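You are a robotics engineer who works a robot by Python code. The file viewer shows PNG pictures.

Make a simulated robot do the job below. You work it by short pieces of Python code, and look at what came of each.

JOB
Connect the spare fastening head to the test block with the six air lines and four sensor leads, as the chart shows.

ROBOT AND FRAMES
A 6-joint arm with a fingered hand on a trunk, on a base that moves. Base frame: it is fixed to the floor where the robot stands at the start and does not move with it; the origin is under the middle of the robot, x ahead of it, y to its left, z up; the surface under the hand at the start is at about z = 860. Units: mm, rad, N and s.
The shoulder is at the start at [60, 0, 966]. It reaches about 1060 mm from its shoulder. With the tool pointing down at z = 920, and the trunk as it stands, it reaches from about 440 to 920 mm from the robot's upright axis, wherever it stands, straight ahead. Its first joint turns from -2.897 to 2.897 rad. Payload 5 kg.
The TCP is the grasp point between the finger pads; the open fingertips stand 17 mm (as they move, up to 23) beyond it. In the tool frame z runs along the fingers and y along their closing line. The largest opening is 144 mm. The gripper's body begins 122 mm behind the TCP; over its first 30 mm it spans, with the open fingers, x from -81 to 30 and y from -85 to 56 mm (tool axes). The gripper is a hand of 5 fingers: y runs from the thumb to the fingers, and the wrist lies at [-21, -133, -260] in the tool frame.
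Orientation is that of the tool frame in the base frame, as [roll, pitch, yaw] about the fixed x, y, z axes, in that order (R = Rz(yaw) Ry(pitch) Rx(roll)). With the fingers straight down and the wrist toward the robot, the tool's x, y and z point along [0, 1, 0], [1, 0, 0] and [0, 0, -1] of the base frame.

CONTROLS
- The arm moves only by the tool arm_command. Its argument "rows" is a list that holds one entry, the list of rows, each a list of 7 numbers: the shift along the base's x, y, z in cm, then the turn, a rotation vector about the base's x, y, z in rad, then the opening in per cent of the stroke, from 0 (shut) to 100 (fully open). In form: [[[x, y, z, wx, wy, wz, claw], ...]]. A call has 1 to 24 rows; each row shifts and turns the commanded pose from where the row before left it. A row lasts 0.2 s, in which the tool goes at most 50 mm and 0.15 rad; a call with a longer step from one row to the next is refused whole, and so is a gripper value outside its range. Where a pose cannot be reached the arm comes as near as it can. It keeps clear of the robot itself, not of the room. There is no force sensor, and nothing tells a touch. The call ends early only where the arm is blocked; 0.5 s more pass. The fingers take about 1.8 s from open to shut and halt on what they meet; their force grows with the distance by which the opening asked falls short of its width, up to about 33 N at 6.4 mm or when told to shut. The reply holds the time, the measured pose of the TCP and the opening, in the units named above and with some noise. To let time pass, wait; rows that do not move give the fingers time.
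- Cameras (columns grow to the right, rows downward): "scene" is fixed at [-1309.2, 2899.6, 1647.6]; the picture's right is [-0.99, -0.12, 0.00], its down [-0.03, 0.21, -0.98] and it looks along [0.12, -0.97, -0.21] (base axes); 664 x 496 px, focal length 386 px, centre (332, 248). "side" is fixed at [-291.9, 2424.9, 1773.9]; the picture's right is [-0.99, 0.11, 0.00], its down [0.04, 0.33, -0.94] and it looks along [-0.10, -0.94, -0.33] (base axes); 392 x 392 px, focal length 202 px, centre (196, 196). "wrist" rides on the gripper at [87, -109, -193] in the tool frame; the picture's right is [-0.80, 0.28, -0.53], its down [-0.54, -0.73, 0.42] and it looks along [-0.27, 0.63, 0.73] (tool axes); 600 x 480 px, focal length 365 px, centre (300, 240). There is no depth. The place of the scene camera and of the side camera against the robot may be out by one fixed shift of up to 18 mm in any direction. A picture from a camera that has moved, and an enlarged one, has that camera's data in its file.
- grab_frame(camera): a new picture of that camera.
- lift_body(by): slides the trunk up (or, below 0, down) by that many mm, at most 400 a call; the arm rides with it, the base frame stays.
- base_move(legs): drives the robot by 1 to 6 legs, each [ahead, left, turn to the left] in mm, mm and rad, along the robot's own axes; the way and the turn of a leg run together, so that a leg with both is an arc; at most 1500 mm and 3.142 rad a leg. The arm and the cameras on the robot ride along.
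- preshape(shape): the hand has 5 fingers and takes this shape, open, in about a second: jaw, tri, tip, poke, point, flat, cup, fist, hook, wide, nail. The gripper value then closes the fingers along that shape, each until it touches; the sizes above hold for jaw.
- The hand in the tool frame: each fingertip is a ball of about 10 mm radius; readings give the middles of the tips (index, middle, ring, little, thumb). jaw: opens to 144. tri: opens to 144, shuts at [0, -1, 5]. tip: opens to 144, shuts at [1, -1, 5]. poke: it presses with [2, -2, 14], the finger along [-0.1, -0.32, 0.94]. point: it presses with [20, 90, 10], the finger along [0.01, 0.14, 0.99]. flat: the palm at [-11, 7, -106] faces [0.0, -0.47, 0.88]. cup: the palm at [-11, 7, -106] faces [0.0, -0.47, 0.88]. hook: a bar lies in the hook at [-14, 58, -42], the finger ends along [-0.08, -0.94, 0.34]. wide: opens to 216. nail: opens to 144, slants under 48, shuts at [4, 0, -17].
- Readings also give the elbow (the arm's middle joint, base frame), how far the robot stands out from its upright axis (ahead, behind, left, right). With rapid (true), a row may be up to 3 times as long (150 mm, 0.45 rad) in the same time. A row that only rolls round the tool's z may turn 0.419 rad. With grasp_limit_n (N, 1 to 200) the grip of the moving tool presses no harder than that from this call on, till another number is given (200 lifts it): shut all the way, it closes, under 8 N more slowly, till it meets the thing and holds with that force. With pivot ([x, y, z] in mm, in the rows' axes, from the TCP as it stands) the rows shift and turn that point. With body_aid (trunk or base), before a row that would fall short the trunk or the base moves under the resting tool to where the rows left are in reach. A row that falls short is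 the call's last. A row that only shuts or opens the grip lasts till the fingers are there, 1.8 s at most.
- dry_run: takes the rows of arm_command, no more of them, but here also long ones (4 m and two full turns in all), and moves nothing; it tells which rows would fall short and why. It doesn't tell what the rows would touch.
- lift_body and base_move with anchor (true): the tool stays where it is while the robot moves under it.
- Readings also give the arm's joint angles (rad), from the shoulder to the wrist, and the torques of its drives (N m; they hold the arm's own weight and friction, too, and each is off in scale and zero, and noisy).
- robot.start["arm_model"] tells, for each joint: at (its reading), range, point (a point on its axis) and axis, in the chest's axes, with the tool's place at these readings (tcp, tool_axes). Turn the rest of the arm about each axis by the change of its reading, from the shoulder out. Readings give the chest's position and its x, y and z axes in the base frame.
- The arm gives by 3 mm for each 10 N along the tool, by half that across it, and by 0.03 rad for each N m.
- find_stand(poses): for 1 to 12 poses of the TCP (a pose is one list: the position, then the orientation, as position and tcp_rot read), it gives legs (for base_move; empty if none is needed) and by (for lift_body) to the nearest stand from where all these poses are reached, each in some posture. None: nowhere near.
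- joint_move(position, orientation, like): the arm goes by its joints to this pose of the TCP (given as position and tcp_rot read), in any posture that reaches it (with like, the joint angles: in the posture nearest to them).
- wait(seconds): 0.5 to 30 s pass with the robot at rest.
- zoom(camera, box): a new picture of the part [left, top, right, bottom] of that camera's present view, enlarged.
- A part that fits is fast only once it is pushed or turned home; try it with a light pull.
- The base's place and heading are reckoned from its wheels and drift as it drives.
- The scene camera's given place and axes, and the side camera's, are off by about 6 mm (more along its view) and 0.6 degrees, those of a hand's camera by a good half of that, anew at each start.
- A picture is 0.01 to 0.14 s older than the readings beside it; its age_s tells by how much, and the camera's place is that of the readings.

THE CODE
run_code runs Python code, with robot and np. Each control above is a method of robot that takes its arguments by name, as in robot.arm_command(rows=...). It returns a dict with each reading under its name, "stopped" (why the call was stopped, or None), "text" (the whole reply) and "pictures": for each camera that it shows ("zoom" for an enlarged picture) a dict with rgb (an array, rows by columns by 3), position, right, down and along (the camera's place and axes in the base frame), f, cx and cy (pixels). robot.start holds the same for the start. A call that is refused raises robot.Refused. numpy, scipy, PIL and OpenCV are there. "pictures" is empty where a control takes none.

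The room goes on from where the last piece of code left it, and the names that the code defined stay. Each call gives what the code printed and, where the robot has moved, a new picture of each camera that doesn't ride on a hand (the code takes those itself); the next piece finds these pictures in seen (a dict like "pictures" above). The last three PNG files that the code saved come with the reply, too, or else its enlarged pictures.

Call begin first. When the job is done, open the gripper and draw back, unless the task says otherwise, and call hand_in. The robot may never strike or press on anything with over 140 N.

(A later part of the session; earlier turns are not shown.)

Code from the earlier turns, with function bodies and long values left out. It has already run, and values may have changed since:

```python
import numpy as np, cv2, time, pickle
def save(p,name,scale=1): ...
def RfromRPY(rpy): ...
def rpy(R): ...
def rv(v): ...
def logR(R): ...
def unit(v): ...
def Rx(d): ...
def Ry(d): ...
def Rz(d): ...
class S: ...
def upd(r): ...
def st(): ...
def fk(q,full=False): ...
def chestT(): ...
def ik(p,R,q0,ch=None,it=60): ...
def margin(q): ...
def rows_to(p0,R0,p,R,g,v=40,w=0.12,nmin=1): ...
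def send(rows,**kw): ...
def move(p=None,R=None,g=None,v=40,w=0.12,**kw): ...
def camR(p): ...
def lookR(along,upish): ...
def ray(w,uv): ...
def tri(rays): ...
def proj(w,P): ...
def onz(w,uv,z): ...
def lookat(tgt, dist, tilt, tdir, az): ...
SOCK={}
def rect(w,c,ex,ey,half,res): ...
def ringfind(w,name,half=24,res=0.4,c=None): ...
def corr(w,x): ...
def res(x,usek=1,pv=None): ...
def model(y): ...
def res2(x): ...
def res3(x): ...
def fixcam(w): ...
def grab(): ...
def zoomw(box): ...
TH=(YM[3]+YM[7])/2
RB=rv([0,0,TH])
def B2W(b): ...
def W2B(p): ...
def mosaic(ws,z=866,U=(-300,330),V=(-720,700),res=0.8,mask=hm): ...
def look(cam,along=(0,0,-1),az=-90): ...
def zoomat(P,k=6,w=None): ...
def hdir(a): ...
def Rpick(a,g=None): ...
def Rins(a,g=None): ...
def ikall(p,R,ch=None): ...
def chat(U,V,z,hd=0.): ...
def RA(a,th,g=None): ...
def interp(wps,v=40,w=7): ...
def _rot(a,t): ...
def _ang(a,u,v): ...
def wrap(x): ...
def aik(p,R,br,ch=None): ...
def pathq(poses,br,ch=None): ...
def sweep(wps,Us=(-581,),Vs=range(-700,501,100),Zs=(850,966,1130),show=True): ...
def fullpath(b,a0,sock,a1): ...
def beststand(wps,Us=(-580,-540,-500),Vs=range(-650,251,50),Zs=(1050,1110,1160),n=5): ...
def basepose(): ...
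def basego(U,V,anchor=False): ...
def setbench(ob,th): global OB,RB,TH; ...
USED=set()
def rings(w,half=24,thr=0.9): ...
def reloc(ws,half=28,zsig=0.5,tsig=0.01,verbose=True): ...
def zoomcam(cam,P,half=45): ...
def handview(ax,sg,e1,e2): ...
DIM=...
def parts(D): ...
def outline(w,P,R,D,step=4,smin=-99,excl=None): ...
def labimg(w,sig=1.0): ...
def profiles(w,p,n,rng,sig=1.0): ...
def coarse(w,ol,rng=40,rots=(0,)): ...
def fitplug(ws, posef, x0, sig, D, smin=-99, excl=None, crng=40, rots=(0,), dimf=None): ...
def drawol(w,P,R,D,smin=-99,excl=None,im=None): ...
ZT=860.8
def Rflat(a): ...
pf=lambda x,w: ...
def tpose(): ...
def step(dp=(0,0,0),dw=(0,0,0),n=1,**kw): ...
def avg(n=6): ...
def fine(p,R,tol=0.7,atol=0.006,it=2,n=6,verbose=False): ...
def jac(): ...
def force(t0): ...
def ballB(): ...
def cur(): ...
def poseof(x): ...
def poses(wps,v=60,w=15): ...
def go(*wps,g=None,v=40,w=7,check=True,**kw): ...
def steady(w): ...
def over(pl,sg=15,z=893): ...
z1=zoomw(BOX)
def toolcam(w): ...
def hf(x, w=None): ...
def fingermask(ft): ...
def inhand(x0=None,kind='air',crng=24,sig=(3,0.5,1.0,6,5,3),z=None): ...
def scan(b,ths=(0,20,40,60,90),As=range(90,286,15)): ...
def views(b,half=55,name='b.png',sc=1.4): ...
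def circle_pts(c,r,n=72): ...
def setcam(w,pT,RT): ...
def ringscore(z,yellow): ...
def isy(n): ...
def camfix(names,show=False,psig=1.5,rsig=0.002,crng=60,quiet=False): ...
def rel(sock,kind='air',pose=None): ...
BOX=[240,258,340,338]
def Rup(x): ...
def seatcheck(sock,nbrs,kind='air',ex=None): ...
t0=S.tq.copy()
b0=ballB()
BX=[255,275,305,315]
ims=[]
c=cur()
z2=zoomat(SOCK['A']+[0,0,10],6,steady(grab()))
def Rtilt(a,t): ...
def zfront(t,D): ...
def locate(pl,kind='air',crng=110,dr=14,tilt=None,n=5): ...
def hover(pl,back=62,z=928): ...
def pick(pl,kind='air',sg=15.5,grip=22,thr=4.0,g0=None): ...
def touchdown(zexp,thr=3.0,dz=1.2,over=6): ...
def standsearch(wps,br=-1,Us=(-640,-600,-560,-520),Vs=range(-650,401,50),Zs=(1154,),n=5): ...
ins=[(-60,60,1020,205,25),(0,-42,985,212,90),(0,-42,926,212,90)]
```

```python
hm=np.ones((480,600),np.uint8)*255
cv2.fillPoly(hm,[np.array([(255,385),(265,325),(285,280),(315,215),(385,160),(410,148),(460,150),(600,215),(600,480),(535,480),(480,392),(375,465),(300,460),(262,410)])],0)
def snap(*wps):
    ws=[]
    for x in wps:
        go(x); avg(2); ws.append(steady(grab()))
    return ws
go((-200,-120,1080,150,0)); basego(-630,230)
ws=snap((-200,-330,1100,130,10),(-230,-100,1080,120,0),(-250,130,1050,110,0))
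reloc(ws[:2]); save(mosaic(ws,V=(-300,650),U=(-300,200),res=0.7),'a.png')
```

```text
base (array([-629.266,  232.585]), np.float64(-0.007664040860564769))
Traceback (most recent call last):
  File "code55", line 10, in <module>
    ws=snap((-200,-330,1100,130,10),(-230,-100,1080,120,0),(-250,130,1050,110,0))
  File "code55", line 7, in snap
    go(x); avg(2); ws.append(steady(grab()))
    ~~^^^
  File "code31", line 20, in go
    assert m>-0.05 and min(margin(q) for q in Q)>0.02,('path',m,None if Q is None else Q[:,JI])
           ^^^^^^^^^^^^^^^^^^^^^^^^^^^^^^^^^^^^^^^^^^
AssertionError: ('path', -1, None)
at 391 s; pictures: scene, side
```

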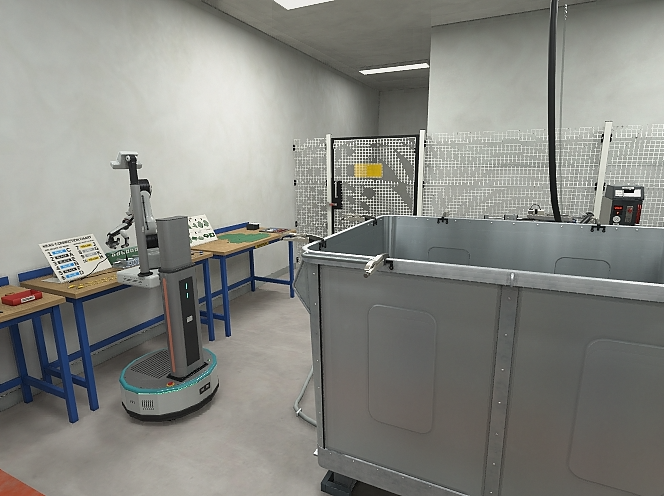

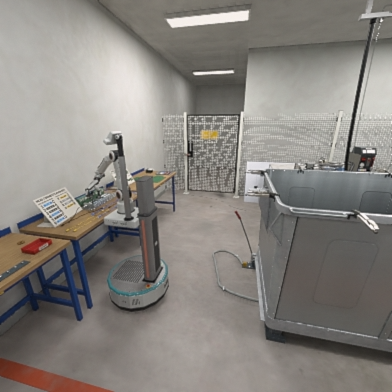

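```python
ws=snap((-150,-200,1050,105,10),(-200,-50,1060,110,0),(-220,150,1050,110,0))
reloc(ws[:2]); save(mosaic(ws,V=(-300,650),U=(-300,200),res=0.7),'a.png'); save(np.hstack([w['rgb'] for w in ws]),'b.png')
```

```text
reloc ['B', 'C', 'D', 'E'] shift [-2.374  2.215  0.104] dth 0.0023 rms px 0.07
at 399 s; pictures: scene, side, a.png, b.png
```

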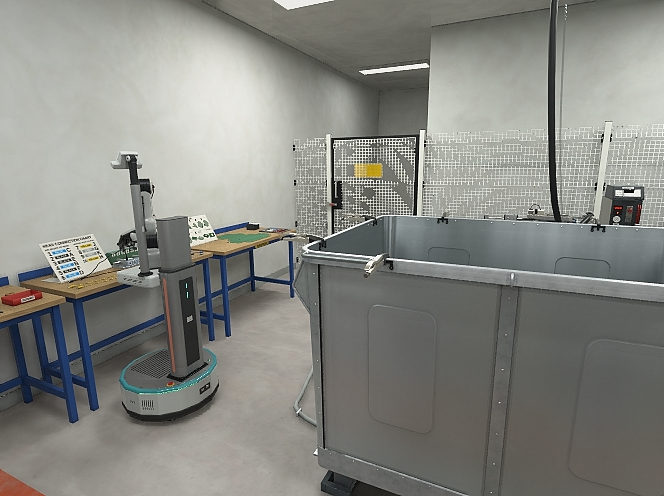

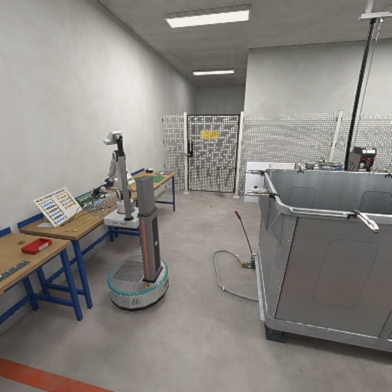

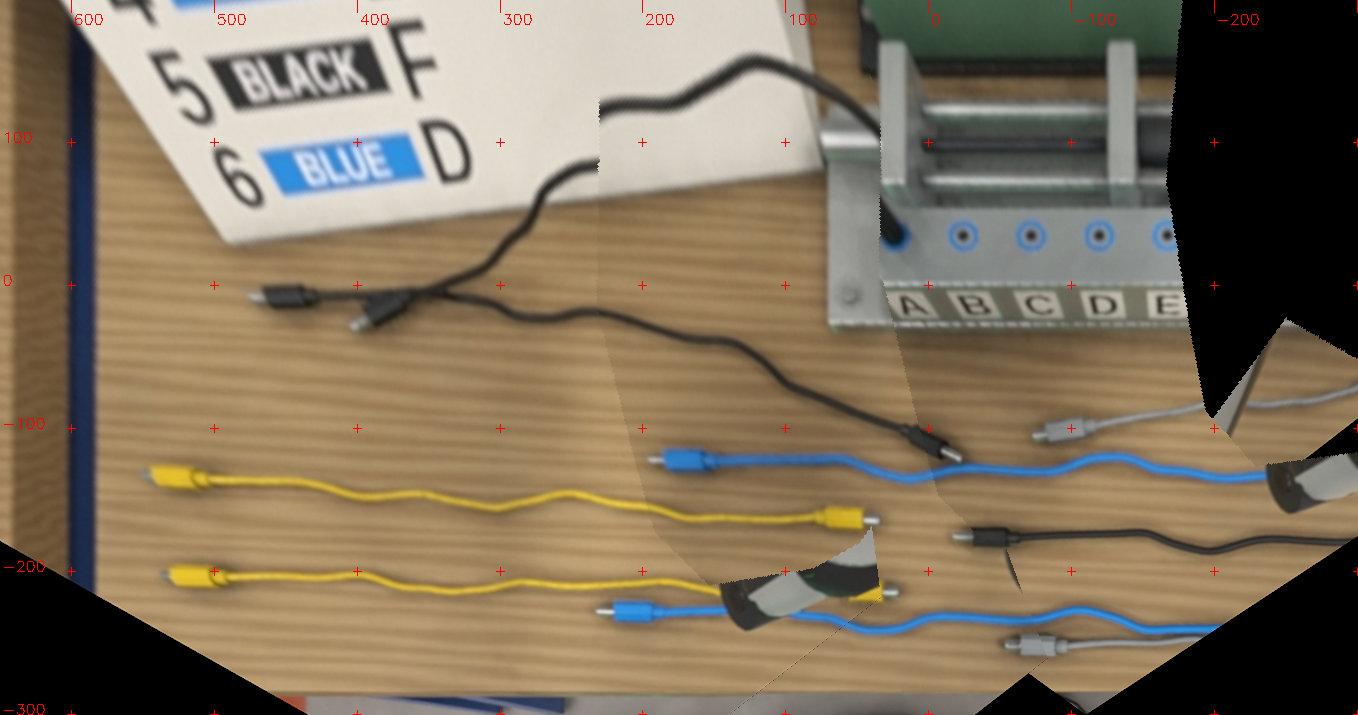

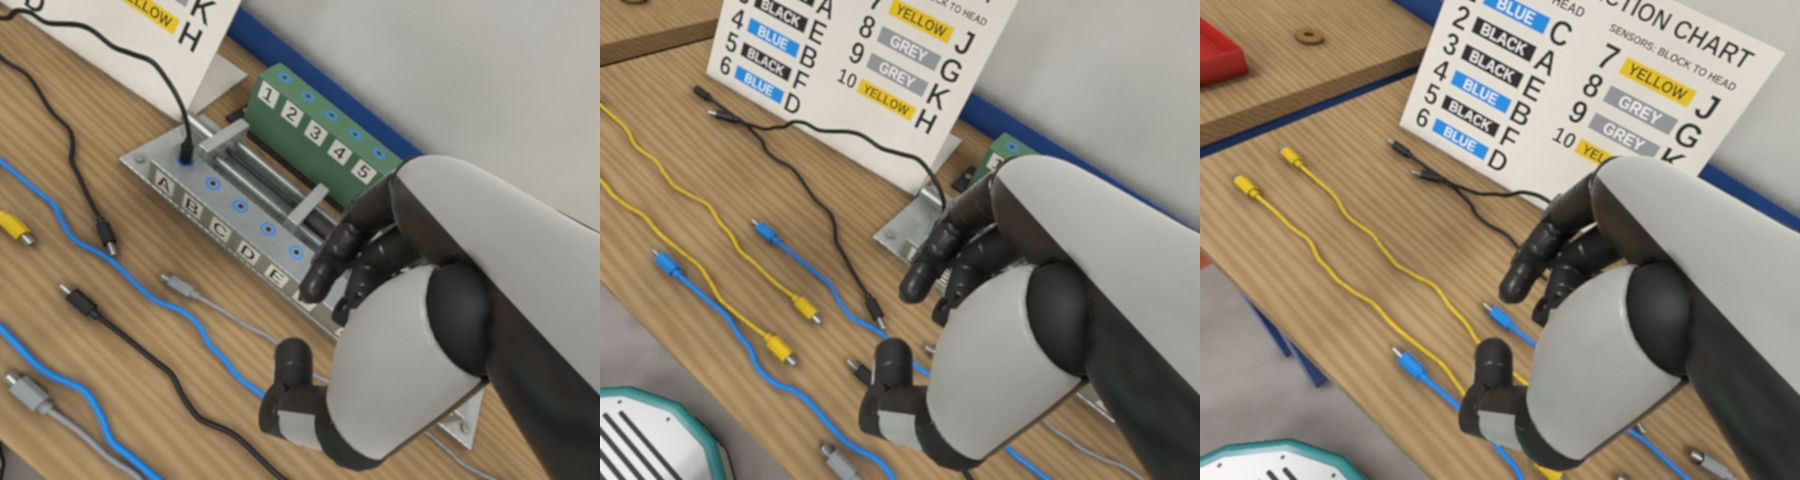

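```python
pl=[-122.5,183,867,90]; go(hover(pl),g=17); pl,im,w=locate(pl)
im2=pick(pl); save(np.hstack([im,im2]),'a.png')
```

```text
plug [-123.64   180.814  867.4     89.101   -0.   ] med 0.57 [np.float64(0.73)]
over [-0.458  0.583  0.267]
touch  [874.4 874.7 F-1.6] [873.0 872.1 F-1.5] [871.6 872.6 F3.4] [870.2 872.2 F6.7]
grip 8.7 7.3
inhand [17.379  4.994 -3.964  0.868  2.315 -4.764] med 0.40 [np.float64(0.75)] ymid 2.9 w 4.8 tip px [ 69.373 317.336]
at 419 s; pictures: scene, side, a.png
```

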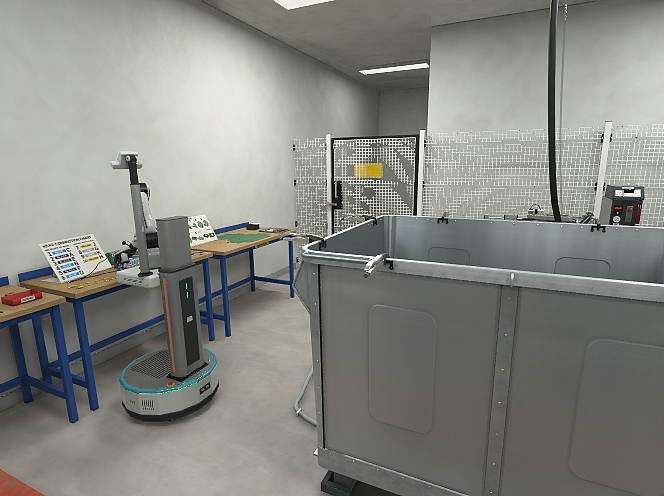

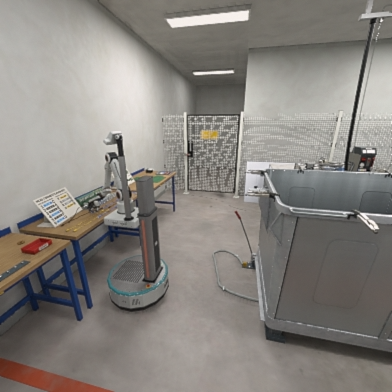

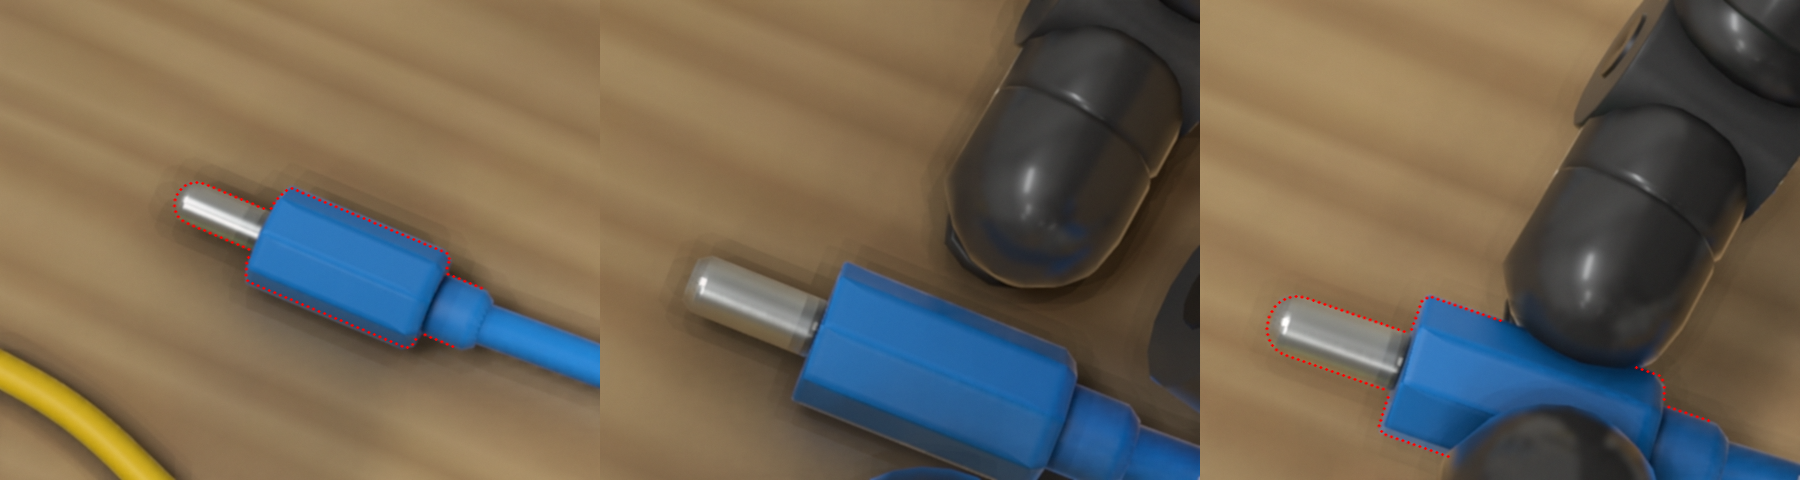

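```python
def putdown(b,a,g=17):
    go((b[0],b[1],885,a,0),v=25); step((0,0,-9),n=2); S.g=g; step(); step((0,0,45),n=3)
go((-102,310,900,88,0),v=25); print(S.w); putdown((-102,308),88)
ws=snap((-220,150,1050,110,0),(-200,-120,1060,130,10))
print(standsearch(fullpath((-130,-155),270,'B',212)))
basego(-580,-250)
ws+=snap((-100,-20,1050,240,10),(-60,-20,990,270,0)); reloc(ws[2:])
save(mosaic(ws,V=(-400,500),U=(-300,100),res=0.7),'a.png')
```

```text
4.0
[(0.51, -600, -450, 1154), (0.49, -640, -400, 1154), (0.47, -600, -500, 1154), (0.44, -600, -400, 1154), (0.44, -640, -450, 1154)]
base (array([-585.659, -248.328]), np.float64(-0.01492822565731794))
reloc ['B', 'C', 'D', 'E'] shift [ 0.216  1.516 -0.152] dth 0.0009 rms px 0.14
at 441 s; pictures: scene, side, a.png
```

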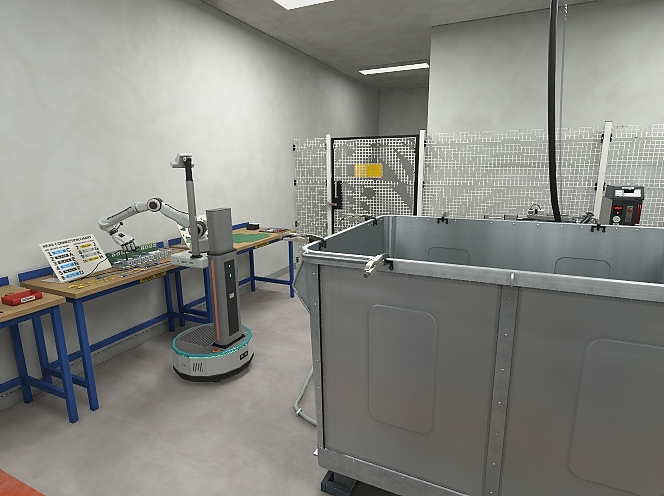

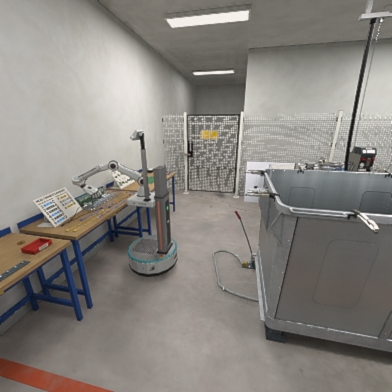

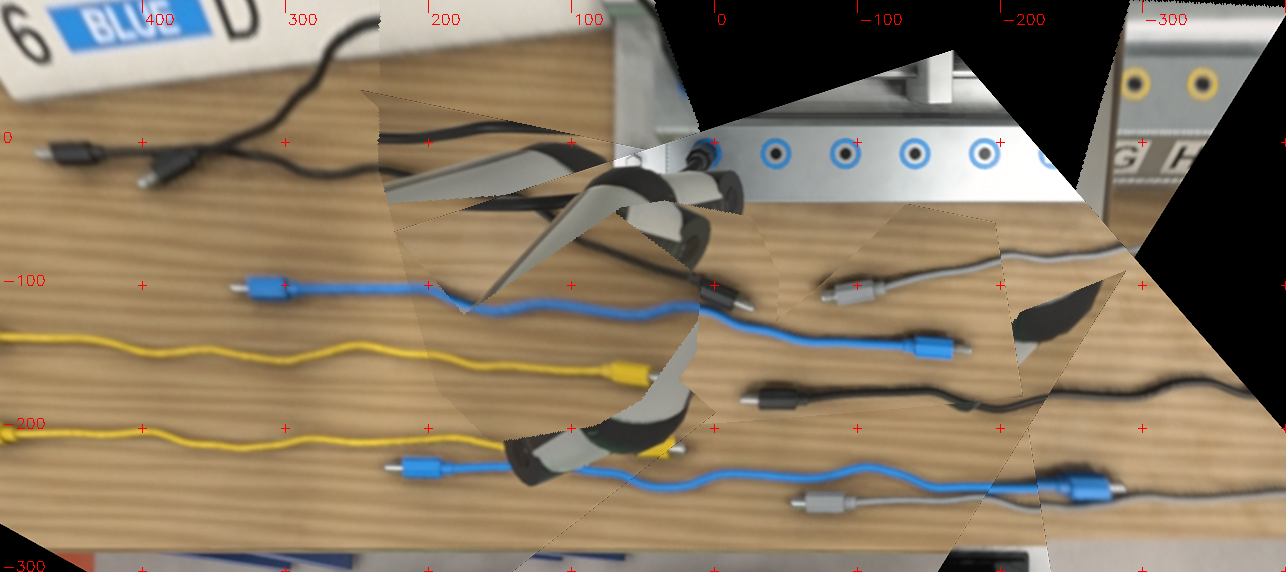

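```python
go((-120,-80,1000,268,0))
pl=[-145,-167,867,268]; go(hover(pl),g=17); pl,im,w=locate(pl)
im2=pick(pl,grip=13,sg=14.5); save(np.hstack([im,im2]),'a.png')
def measure(sock,nbrs,kind='air',x0=None,crng=30):
    avg(2); ft=np.array(S.r['fingertips']); ym=-(ft[0][1]+ft[4][1])/2
    x0=S.hx*[1,0,0,1,1,1]+[0,ym+1.0,-4,0,0,0] if x0 is None else x0
    x,im=inhand(x0,kind,crng=crng,sig=(3,1,0.8,15,4,20)); camfix(nbrs); return (*rel(sock,kind),im)
go((-120,-130,960,250,5),(-70,-80,990,215,30),(-20,-55,990,212,75),(-3,-44,980,212,90),v=25,w=7)
tip,pin,ax,im=measure('B',['B','C','D']); w=grab(); save(np.hstack([w['rgb'],im,S.fixims[0]]),'c.png'); views([-30,100,920],42)
```

```text
plug [-141.843 -165.275  867.4    267.325    0.   ] med 0.52 [np.float64(0.62)]
over [ 1.086  0.17  -1.259]
touch  [874.2 875.2 F1.9] [872.8 874.0 F3.4] [871.4 872.4 F5.8]
grip 14.4 13.8
inhand [12.783 -2.376 -0.047 -6.377 -2.639  8.061] med 0.60 [np.float64(0.59)] ymid -4.9 w 13.3 tip px [150.987 238.243]
inhand [13.337 -4.103 -3.44  -5.725 -0.243 -5.194] med 0.44 [np.float64(0.71)] ymid -5.0 w 12.6 tip px [144.154 242.956]
camfix [('B', np.float32(0.88)), ('C', np.float32(0.93)), ('D', np.float32(0.94))] cam shift [ 0.915  1.673 -0.643] rot [-0.472 -1.262 -2.221] med 0.24 bias 1.09
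tip rel [-0.35   3.784 42.399] pinch axis pt [ 2.046  5.279 69.59 ] tilt 5.9 axis [-0.088 -0.055 -0.995]
at 467 s; pictures: scene, side, a.png, c.png, b.png
```

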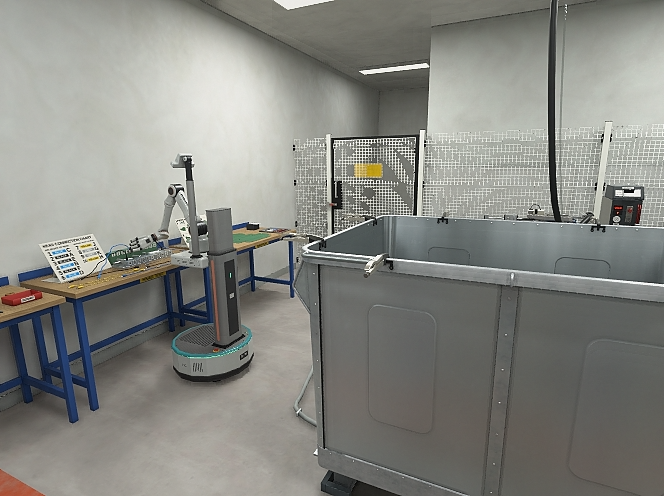

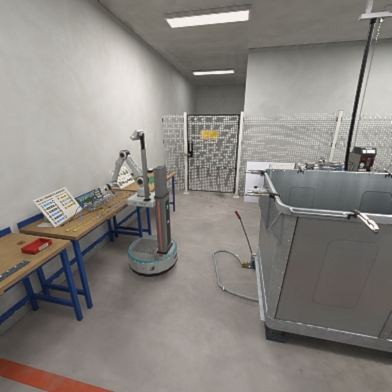

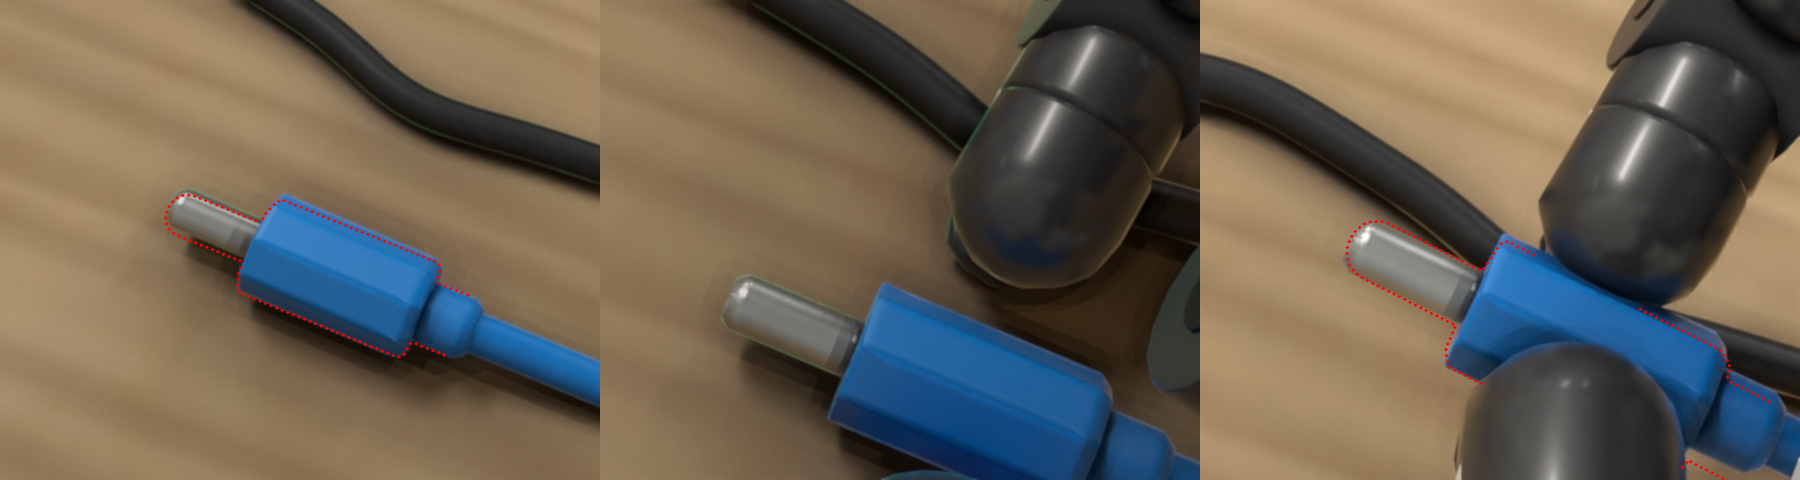

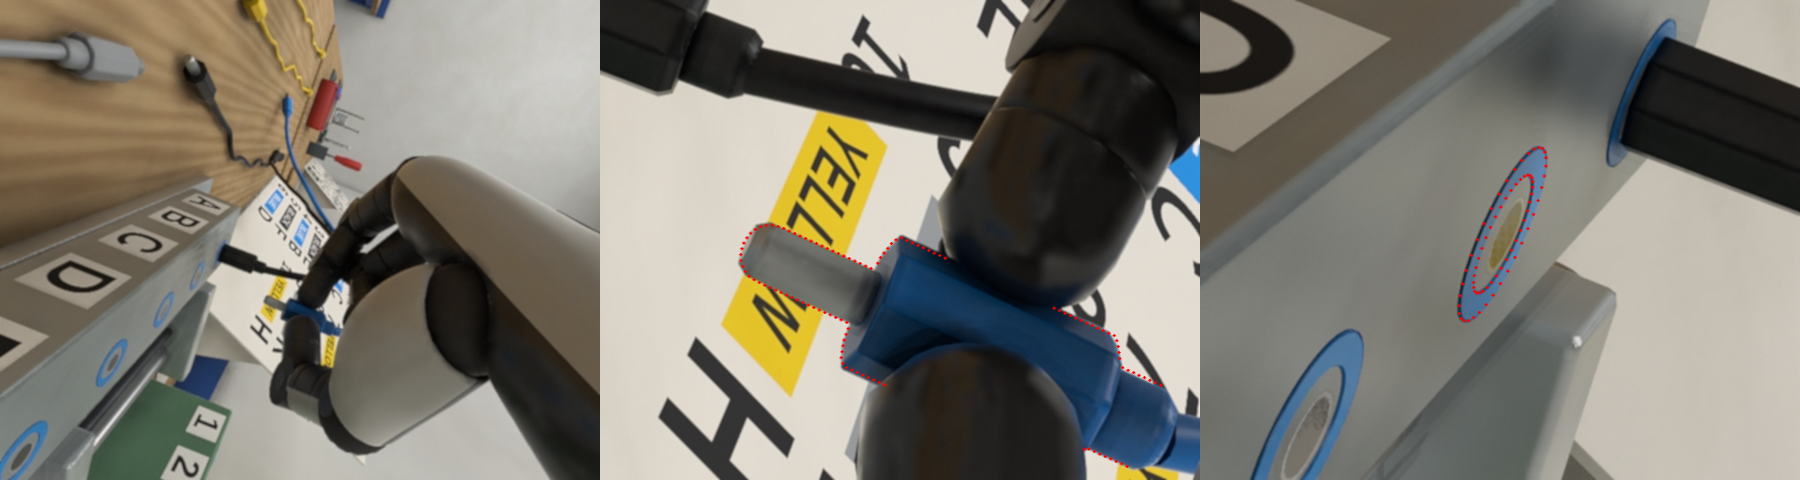

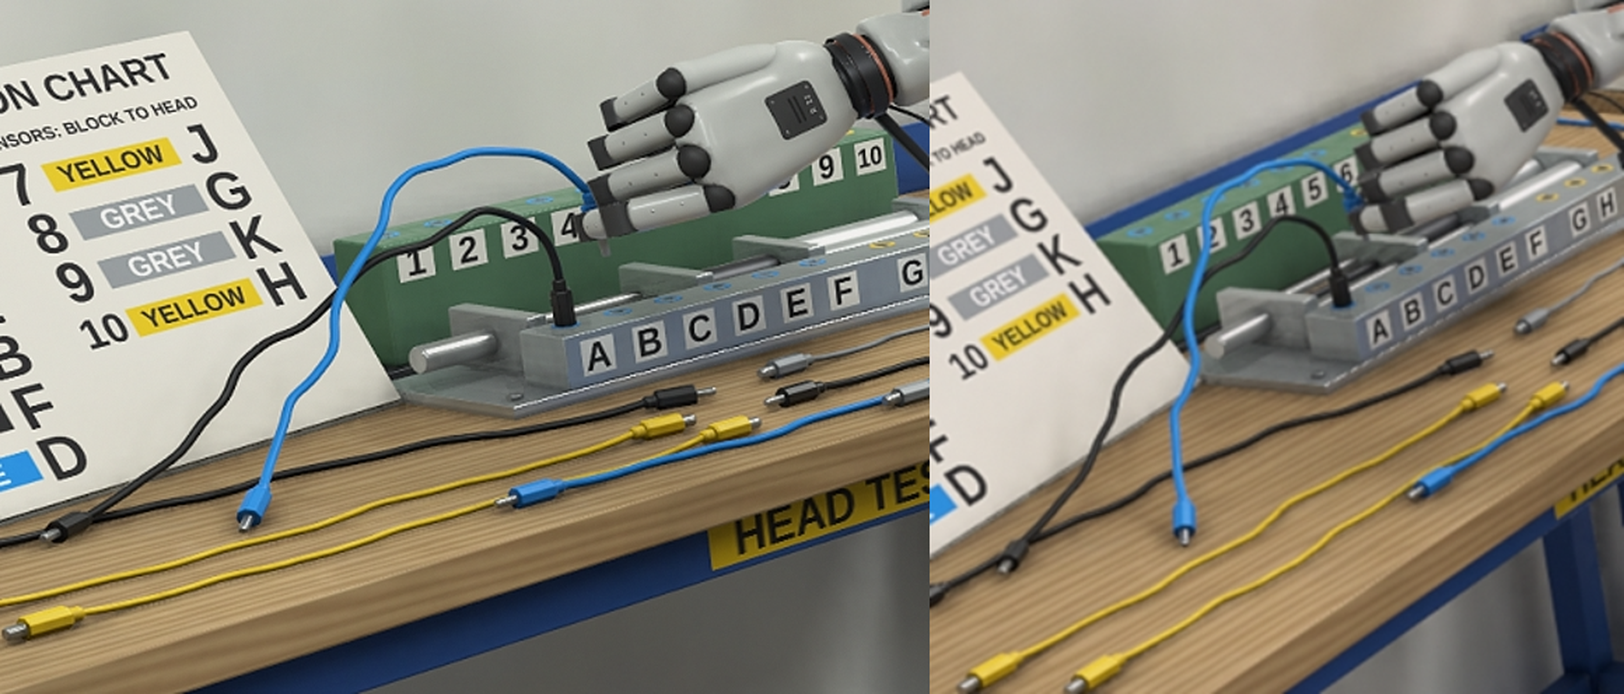

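```python
def align(sock,nbrs,kind='air',z=7):
    tip,pin,ax=rel(sock,kind)
    step(RB@(np.array([0,0,max(tip[2]-12,z)])-tip),n=2) if np.hypot(*tip[:2])>5 else None
    if np.hypot(*tip[:2])>5: tip,pin,ax,im=measure(sock,nbrs,kind)
    step(RB@(np.array([0,0,z])-tip),n=3); tip,pin,ax,im=measure(sock,nbrs,kind)
    if np.hypot(*tip[:2])>1.2:
        step(RB@np.array([-tip[0],-tip[1],-1.5])); tip,pin,ax,im=measure(sock,nbrs,kind)
    zs_=zoomcam('scene',SOCK[sock]+[0,0,12],8)
    return tip,pin,np.hstack([im,cv2.resize(zs_['rgb'],(640,480))])
def enter(tip,pin,fmax=8):
    step(RB@np.array([-tip[0]*0.7,-tip[1]*0.7,2.0-tip[2]]),n=2); avg(2); S.t0=S.tq.copy(); S.b0=ballB()-[0,0,2.0]
    off=(pin-tip)[:2]; s=''; ok=True
    for k,d in enumerate([(0,0,-3.5),(0,0,-2.5),(*(-off*0.3),-1.5),(*(-off*0.4),-1.5),(*(-off*0.3),-1.0)]):
        step(RB@np.array(d,float)); avg(2); F=force(S.t0); s+=' [%.1f F%.1f]'%((ballB()-S.b0)[2],F[2])
        if k<2 and F[2]>fmax: ok=False; break
    print('enter',s,'w',S.w); return ok,zoomw(BOX)['rgb']
def press(Lp=14,fend=27,grip=26):
    step(grasp_limit_n=grip); s=''
    for k in range(11):
        step((0,0,-2.2)); avg(2); F=force(S.t0); dz=(ballB()-S.b0)[2]; s+=' [%.1f F%.0f]'%(dz,F[2])
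        if F[2]>fend or dz<-Lp-7: break
    print('press',s,'Fxy',F[:2],'w',S.w); im=zoomw(BOX)['rgb']
    step((0,0,min(F[2],30)/4.2),n=2); avg(2); print('unloaded',force(S.t0)); return im
def release(sock,g=18,back=42,th=84):
    S.g=g; step(); step(); USED.add(sock); c=cur(); h=np.array([np.cos(np.radians(c[3])),np.sin(np.radians(c[3]))]); y=np.array([h[1],-h[0]])
    go((*(c[:2]+h*18),c[2]+3,c[3],c[4]-2),(*(c[:2]+h*back+y*22),c[2]+10,c[3],th),v=12); avg(1)
    return zoomat(SOCK[sock]+[0,0,8],6,steady(grab()))['rgb']
tip,pin,im=align('B',['B','C','D']); save(im,'a.png',1.3)
if np.hypot(*tip[:2])<1.5:
    ok,im2=enter(tip,pin); save(im2,'c.png')
```

```text
tip rel [-0.35   3.784 42.399] pinch axis pt [ 2.046  5.279 69.59 ] tilt 5.9 axis [-0.088 -0.055 -0.995]
inhand [13.583 -4.286 -3.262 -5.752 -1.255 -6.104] med 0.53 [np.float64(0.83)] ymid -4.4 w 12.4 tip px [143.701 237.814]
camfix [('B', np.float32(0.64)), ('C', np.float32(0.73)), ('D', np.float32(0.78))] cam shift [1.589 0.968 1.266] rot [ 2.585  0.521 -0.326] med 0.23 bias 1.17
tip rel [-0.966  1.152  7.522] pinch axis pt [ 1.769  2.22  34.948] tilt 6.1 axis [-0.099 -0.039 -0.994]
inhand [13.614 -4.194 -3.085 -5.438 -1.368 -6.531] med 0.55 [np.float64(0.81)] ymid -4.4 w 12.4 tip px [143.286 237.737]
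camfix [('B', np.float32(0.62)), ('C', np.float32(0.71)), ('D', np.float32(0.75))] cam shift [0.915 1.036 0.197] rot [ 2.551  0.24  -0.149] med 0.25 bias 1.15
tip rel [ 0.038 -0.551  6.458] pinch axis pt [ 2.669  0.392 33.93 ] tilt 5.8 axis [-0.095 -0.034 -0.995]
enter  [-3.3 F-1.1] [-5.2 F2.9] [-6.3 F5.8] [-6.8 F5.4] [-9.0 F4.7] w 12.2
at 477 s; pictures: scene, side, a.png, c.png
```

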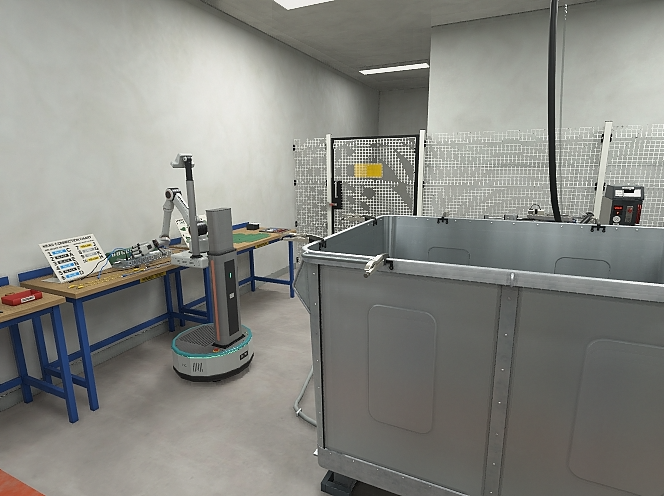

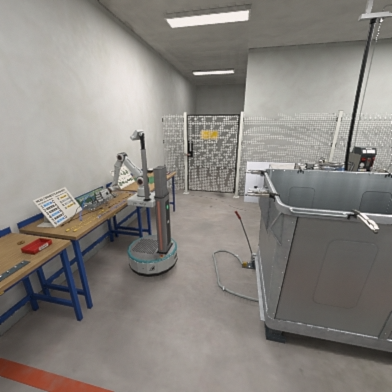

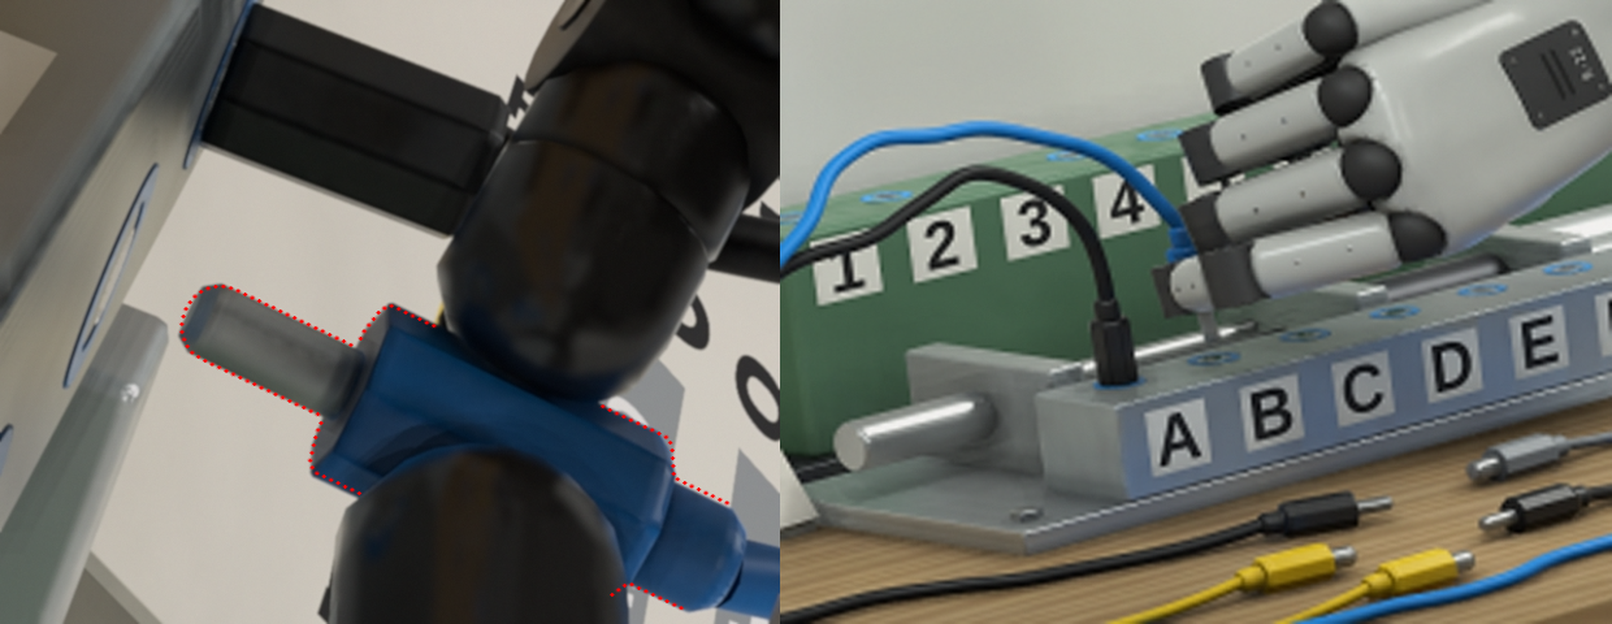

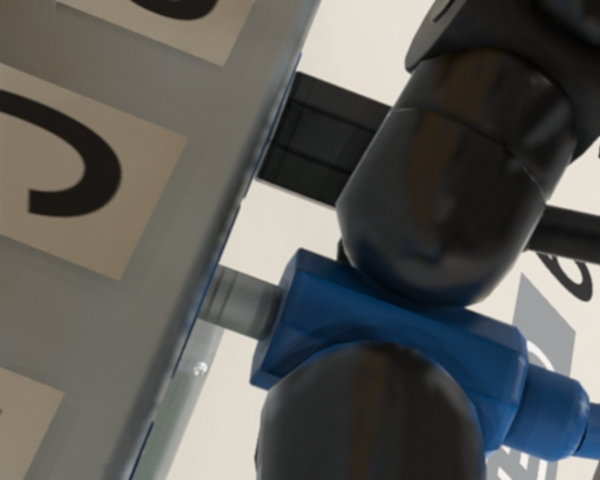

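```python
im1=press(); im2=release('B'); save(np.hstack([im1,im2]),'a.png',1.3); views([-30,100,920],42)
```

```text
press  [-10.8 F9] [-9.8 F12] [-11.9 F17] [-13.5 F19] [-17.1 F13] [-17.4 F20] [-20.1 F22] [-20.3 F27] [-20.5 F40] Fxy [-5.774 -4.182] w 10.2
unloaded [-1.547 -0.853 12.263]
at 493 s; pictures: scene, side, a.png, b.png
```

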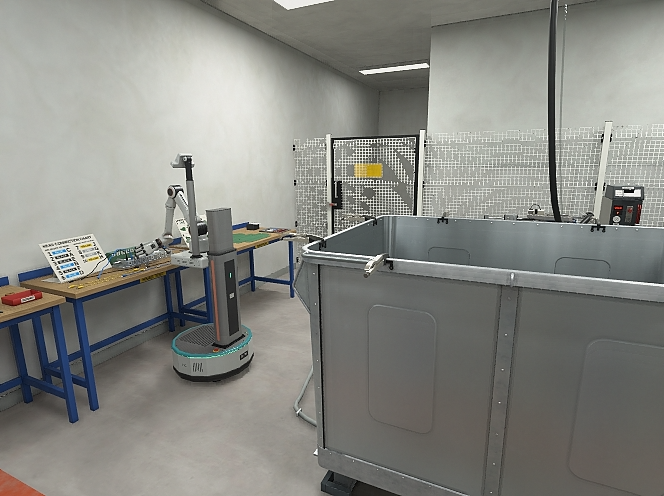

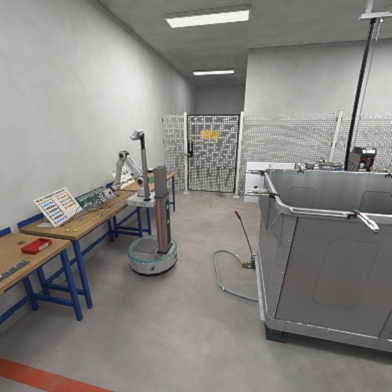

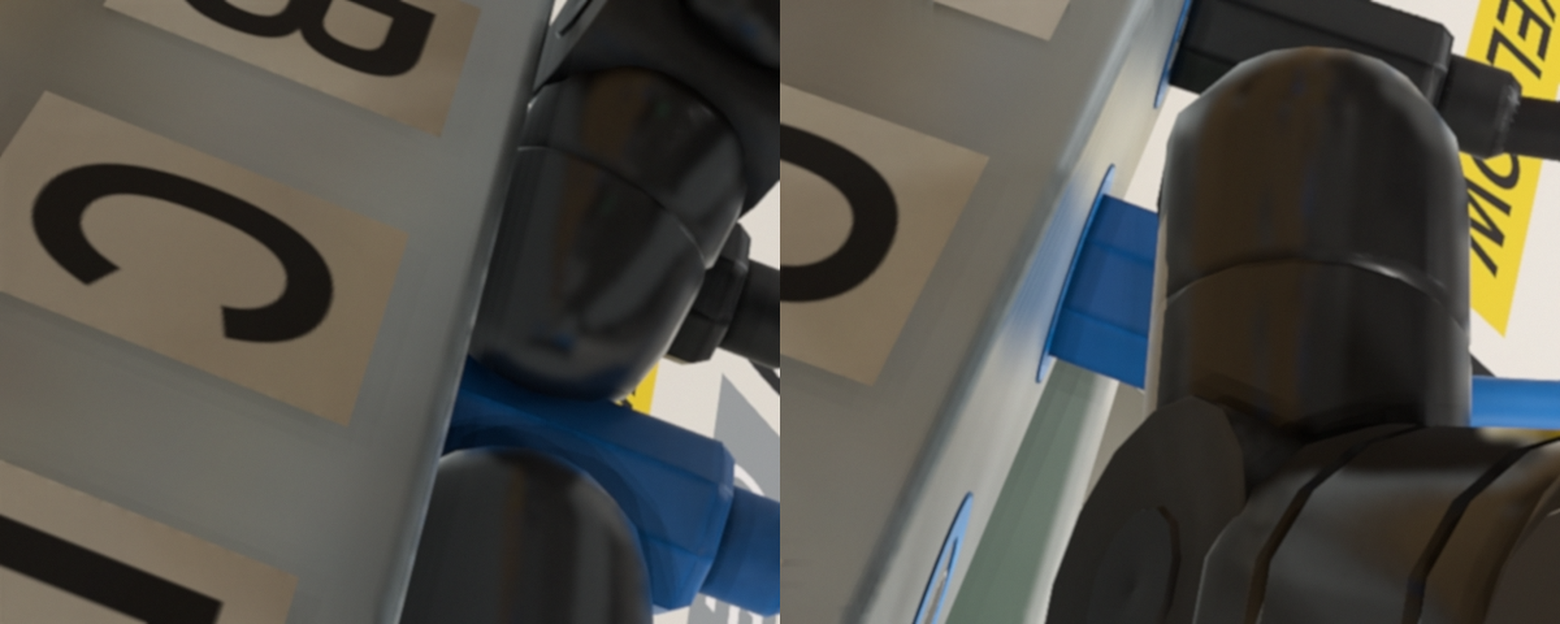

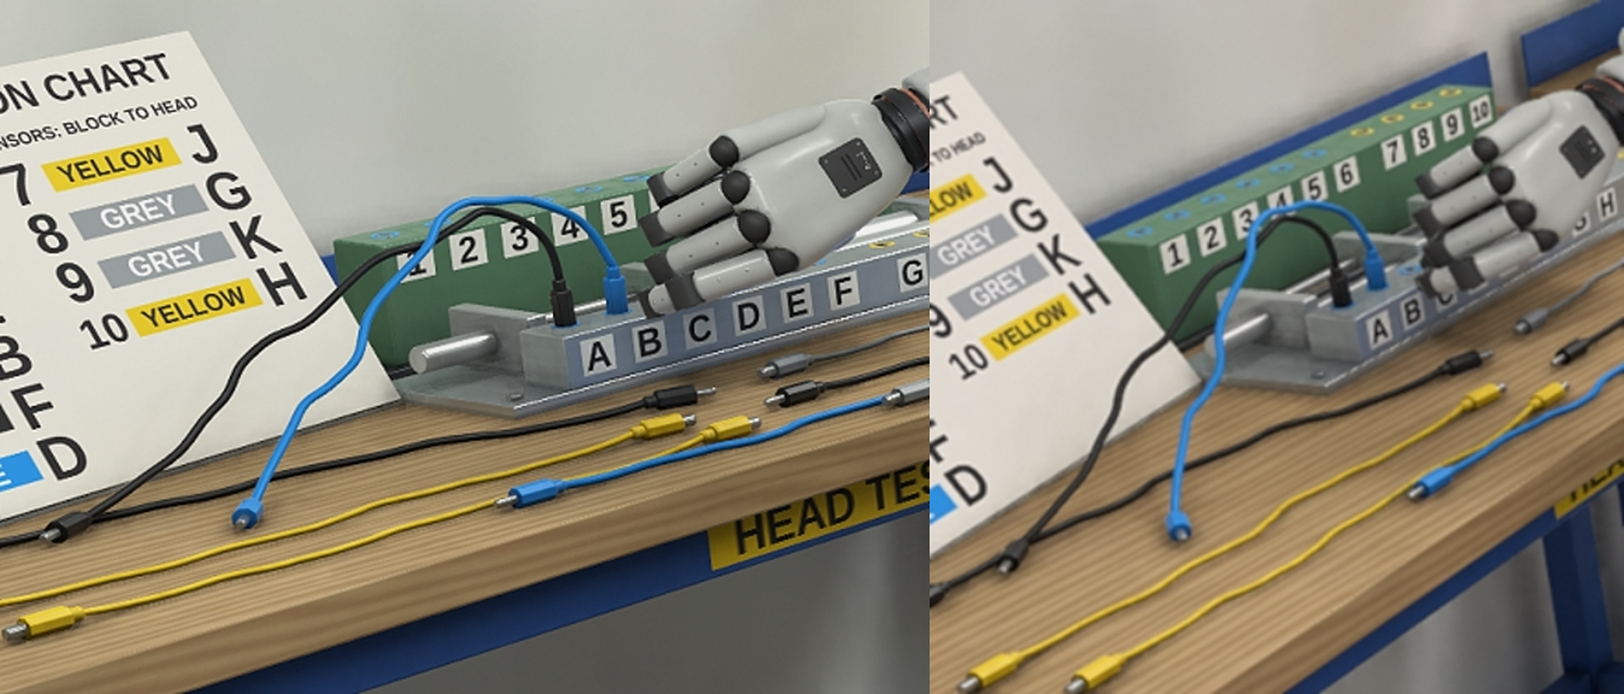

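```python
go((-100,-110,990,215,60),(-150,-150,1000,240,10))
print(standsearch(fullpath((-242,-262),270,'C',212)))
print(pathq(poses(fullpath((-242,-262),270,'C',212)),-1)[0])
go((-215,-60,960,265,0)); avg(2); w=steady(grab()); z0=zoomat(B2W([-245,-180,865]),4,w)
pl=[-242,-277,867,270]; go(hover(pl),g=17); pl,im,w=locate(pl); save(np.hstack([w['rgb'],im,z0['rgb']]),'a.png')
```

```text
[(0.56, -640, -650, 1154), (0.55, -640, -600, 1154), (0.54, -600, -650, 1154), (0.53, -600, -600, 1154), (0.47, -640, -550, 1154)]
-0.023846583375700448
plug [-239.313 -272.614  867.4    268.991   -0.   ] med 0.28 [np.float64(0.53)]
at 501 s; pictures: scene, side, a.png
```

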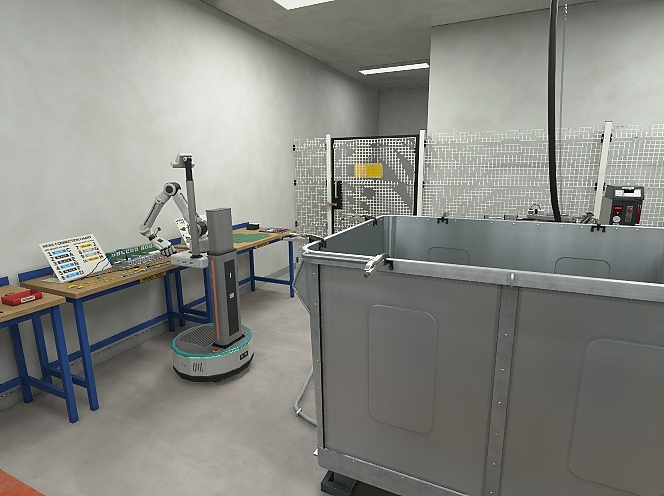

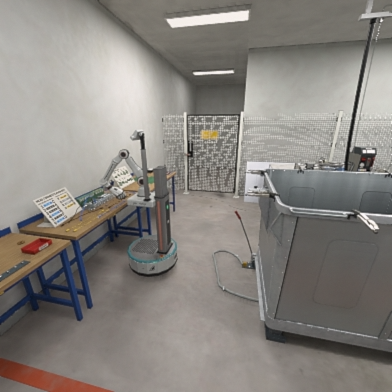

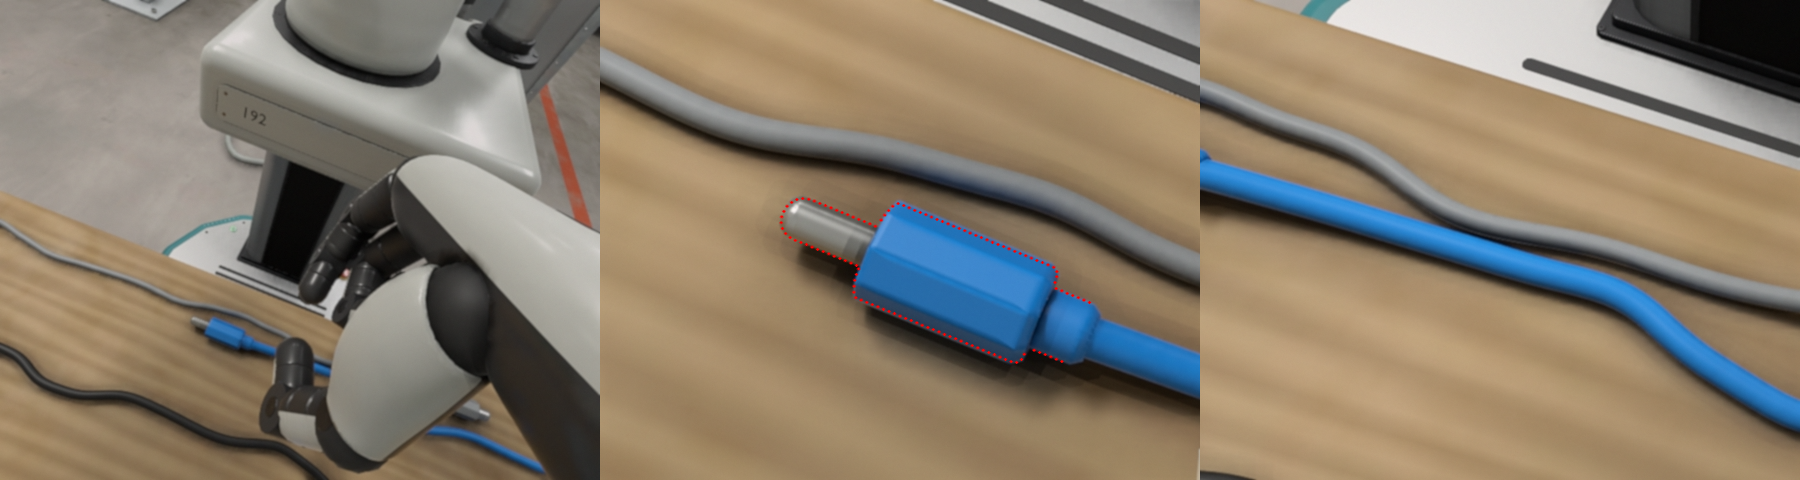

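```python
go((-200,-200,1020,240,10)); basego(-630,-500)
ws=snap((-80,-150,1020,265,5)); reloc(ws)
go((-220,-190,960,268,0),hover(pl),g=17); pl,im,w=locate(pl)
def overplug(pl,sg,kind='air',z=895,dy=0):
    t=pl[4] if len(pl)>4 else 0; d=np.array([np.cos(np.radians(pl[3])),np.sin(np.radians(pl[3]))]); y=np.array([d[1],-d[0]])
    b=np.r_[pl[:2]-sg*np.cos(np.radians(t))*d+dy*y,z,pl[3],min(t,20)*0.8]; go(b); print('over',fine(*poseof(b),n=4,it=1,tol=1.0)[0])
overplug(pl,16); step((0,0,877.2-ballB()[2]),n=3); avg(2); print(ballB()); z0=zoomw(BOX)
S.g=0; step(grasp_limit_n=7); step(); print(S.w); step((0,0,8),n=2); step(RB@[28,0,0],n=3); print(S.w); z1=zoomw(BOX)
save(np.hstack([im,z0['rgb'],z1['rgb']]),'a.png')
```

```text
base (array([-629.248, -501.481]), np.float64(-0.006846002148915675))
Traceback (most recent call last):
  File "code63", line 3, in <module>
    ws=snap((-80,-150,1020,265,5)); reloc(ws)
  File "code55", line 7, in snap
    go(x); avg(2); ws.append(steady(grab()))
    ~~^^^
  File "code31", line 20, in go
    assert m>-0.05 and min(margin(q) for q in Q)>0.02,('path',m,None if Q is None else Q[:,JI])
           ^^^^^^^^^^^^^^^^^^^^^^^^^^^^^^^^^^^^^^^^^^
AssertionError: ('path', -1, None)
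at 505 s; pictures: scene, side
```

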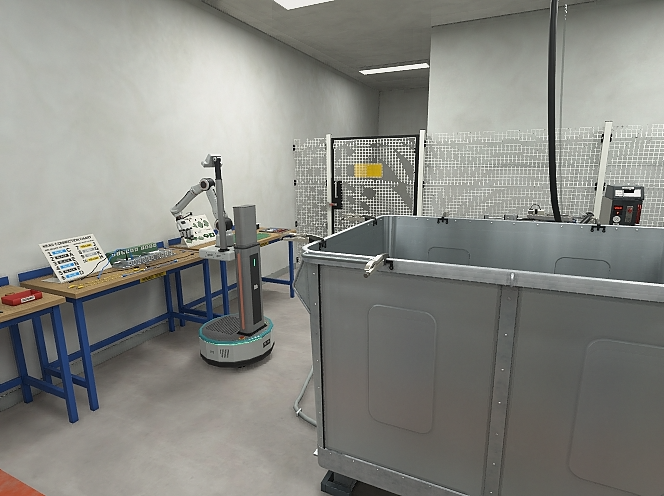

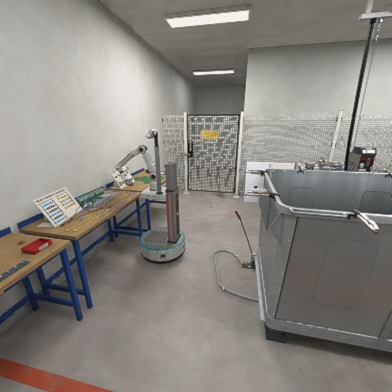

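```python
def relook(V,U=-70,z=1040,a=195,th=55):
    ws=snap((U,V,z,a,th)); ok=reloc(ws); return ws[0]
w=relook(-200); save(w,'b.png')
go((-200,-190,980,250,10),hover(pl),g=17); pl,im,w=locate(pl)
def overplug(pl,sg,kind='air',z=895,dy=0):
    t=pl[4] if len(pl)>4 else 0; d=np.array([np.cos(np.radians(pl[3])),np.sin(np.radians(pl[3]))]); y=np.array([d[1],-d[0]])
    b=np.r_[pl[:2]-sg*np.cos(np.radians(t))*d+dy*y,z,pl[3],min(t,20)*0.8]; go(b); print('over',fine(*poseof(b),n=4,it=1,tol=1.0)[0])
overplug(pl,16); step((0,0,877.2-ballB()[2]),n=3); avg(2); print(ballB()); z0=zoomw(BOX)
S.g=0; step(grasp_limit_n=7); step(); print(S.w); step((0,0,8),n=2); step(RB@[28,0,0],n=3); print(S.w); z1=zoomw(BOX)
save(np.hstack([im,z0['rgb'],z1['rgb']]),'a.png')
```

```text
reloc ['C', 'D', 'E', 'F', 'G'] shift [-4.     0.75   0.089] dth 0.0013 rms px 0.05
plug [-239.553 -269.507  867.4    268.908   -0.   ] med 0.24 [np.float64(0.51)]
over [ 0.058 -0.717 -1.046]
[-239.104 -252.863  877.101]
5.5
5.4
at 523 s; pictures: scene, side, b.png, a.png
```

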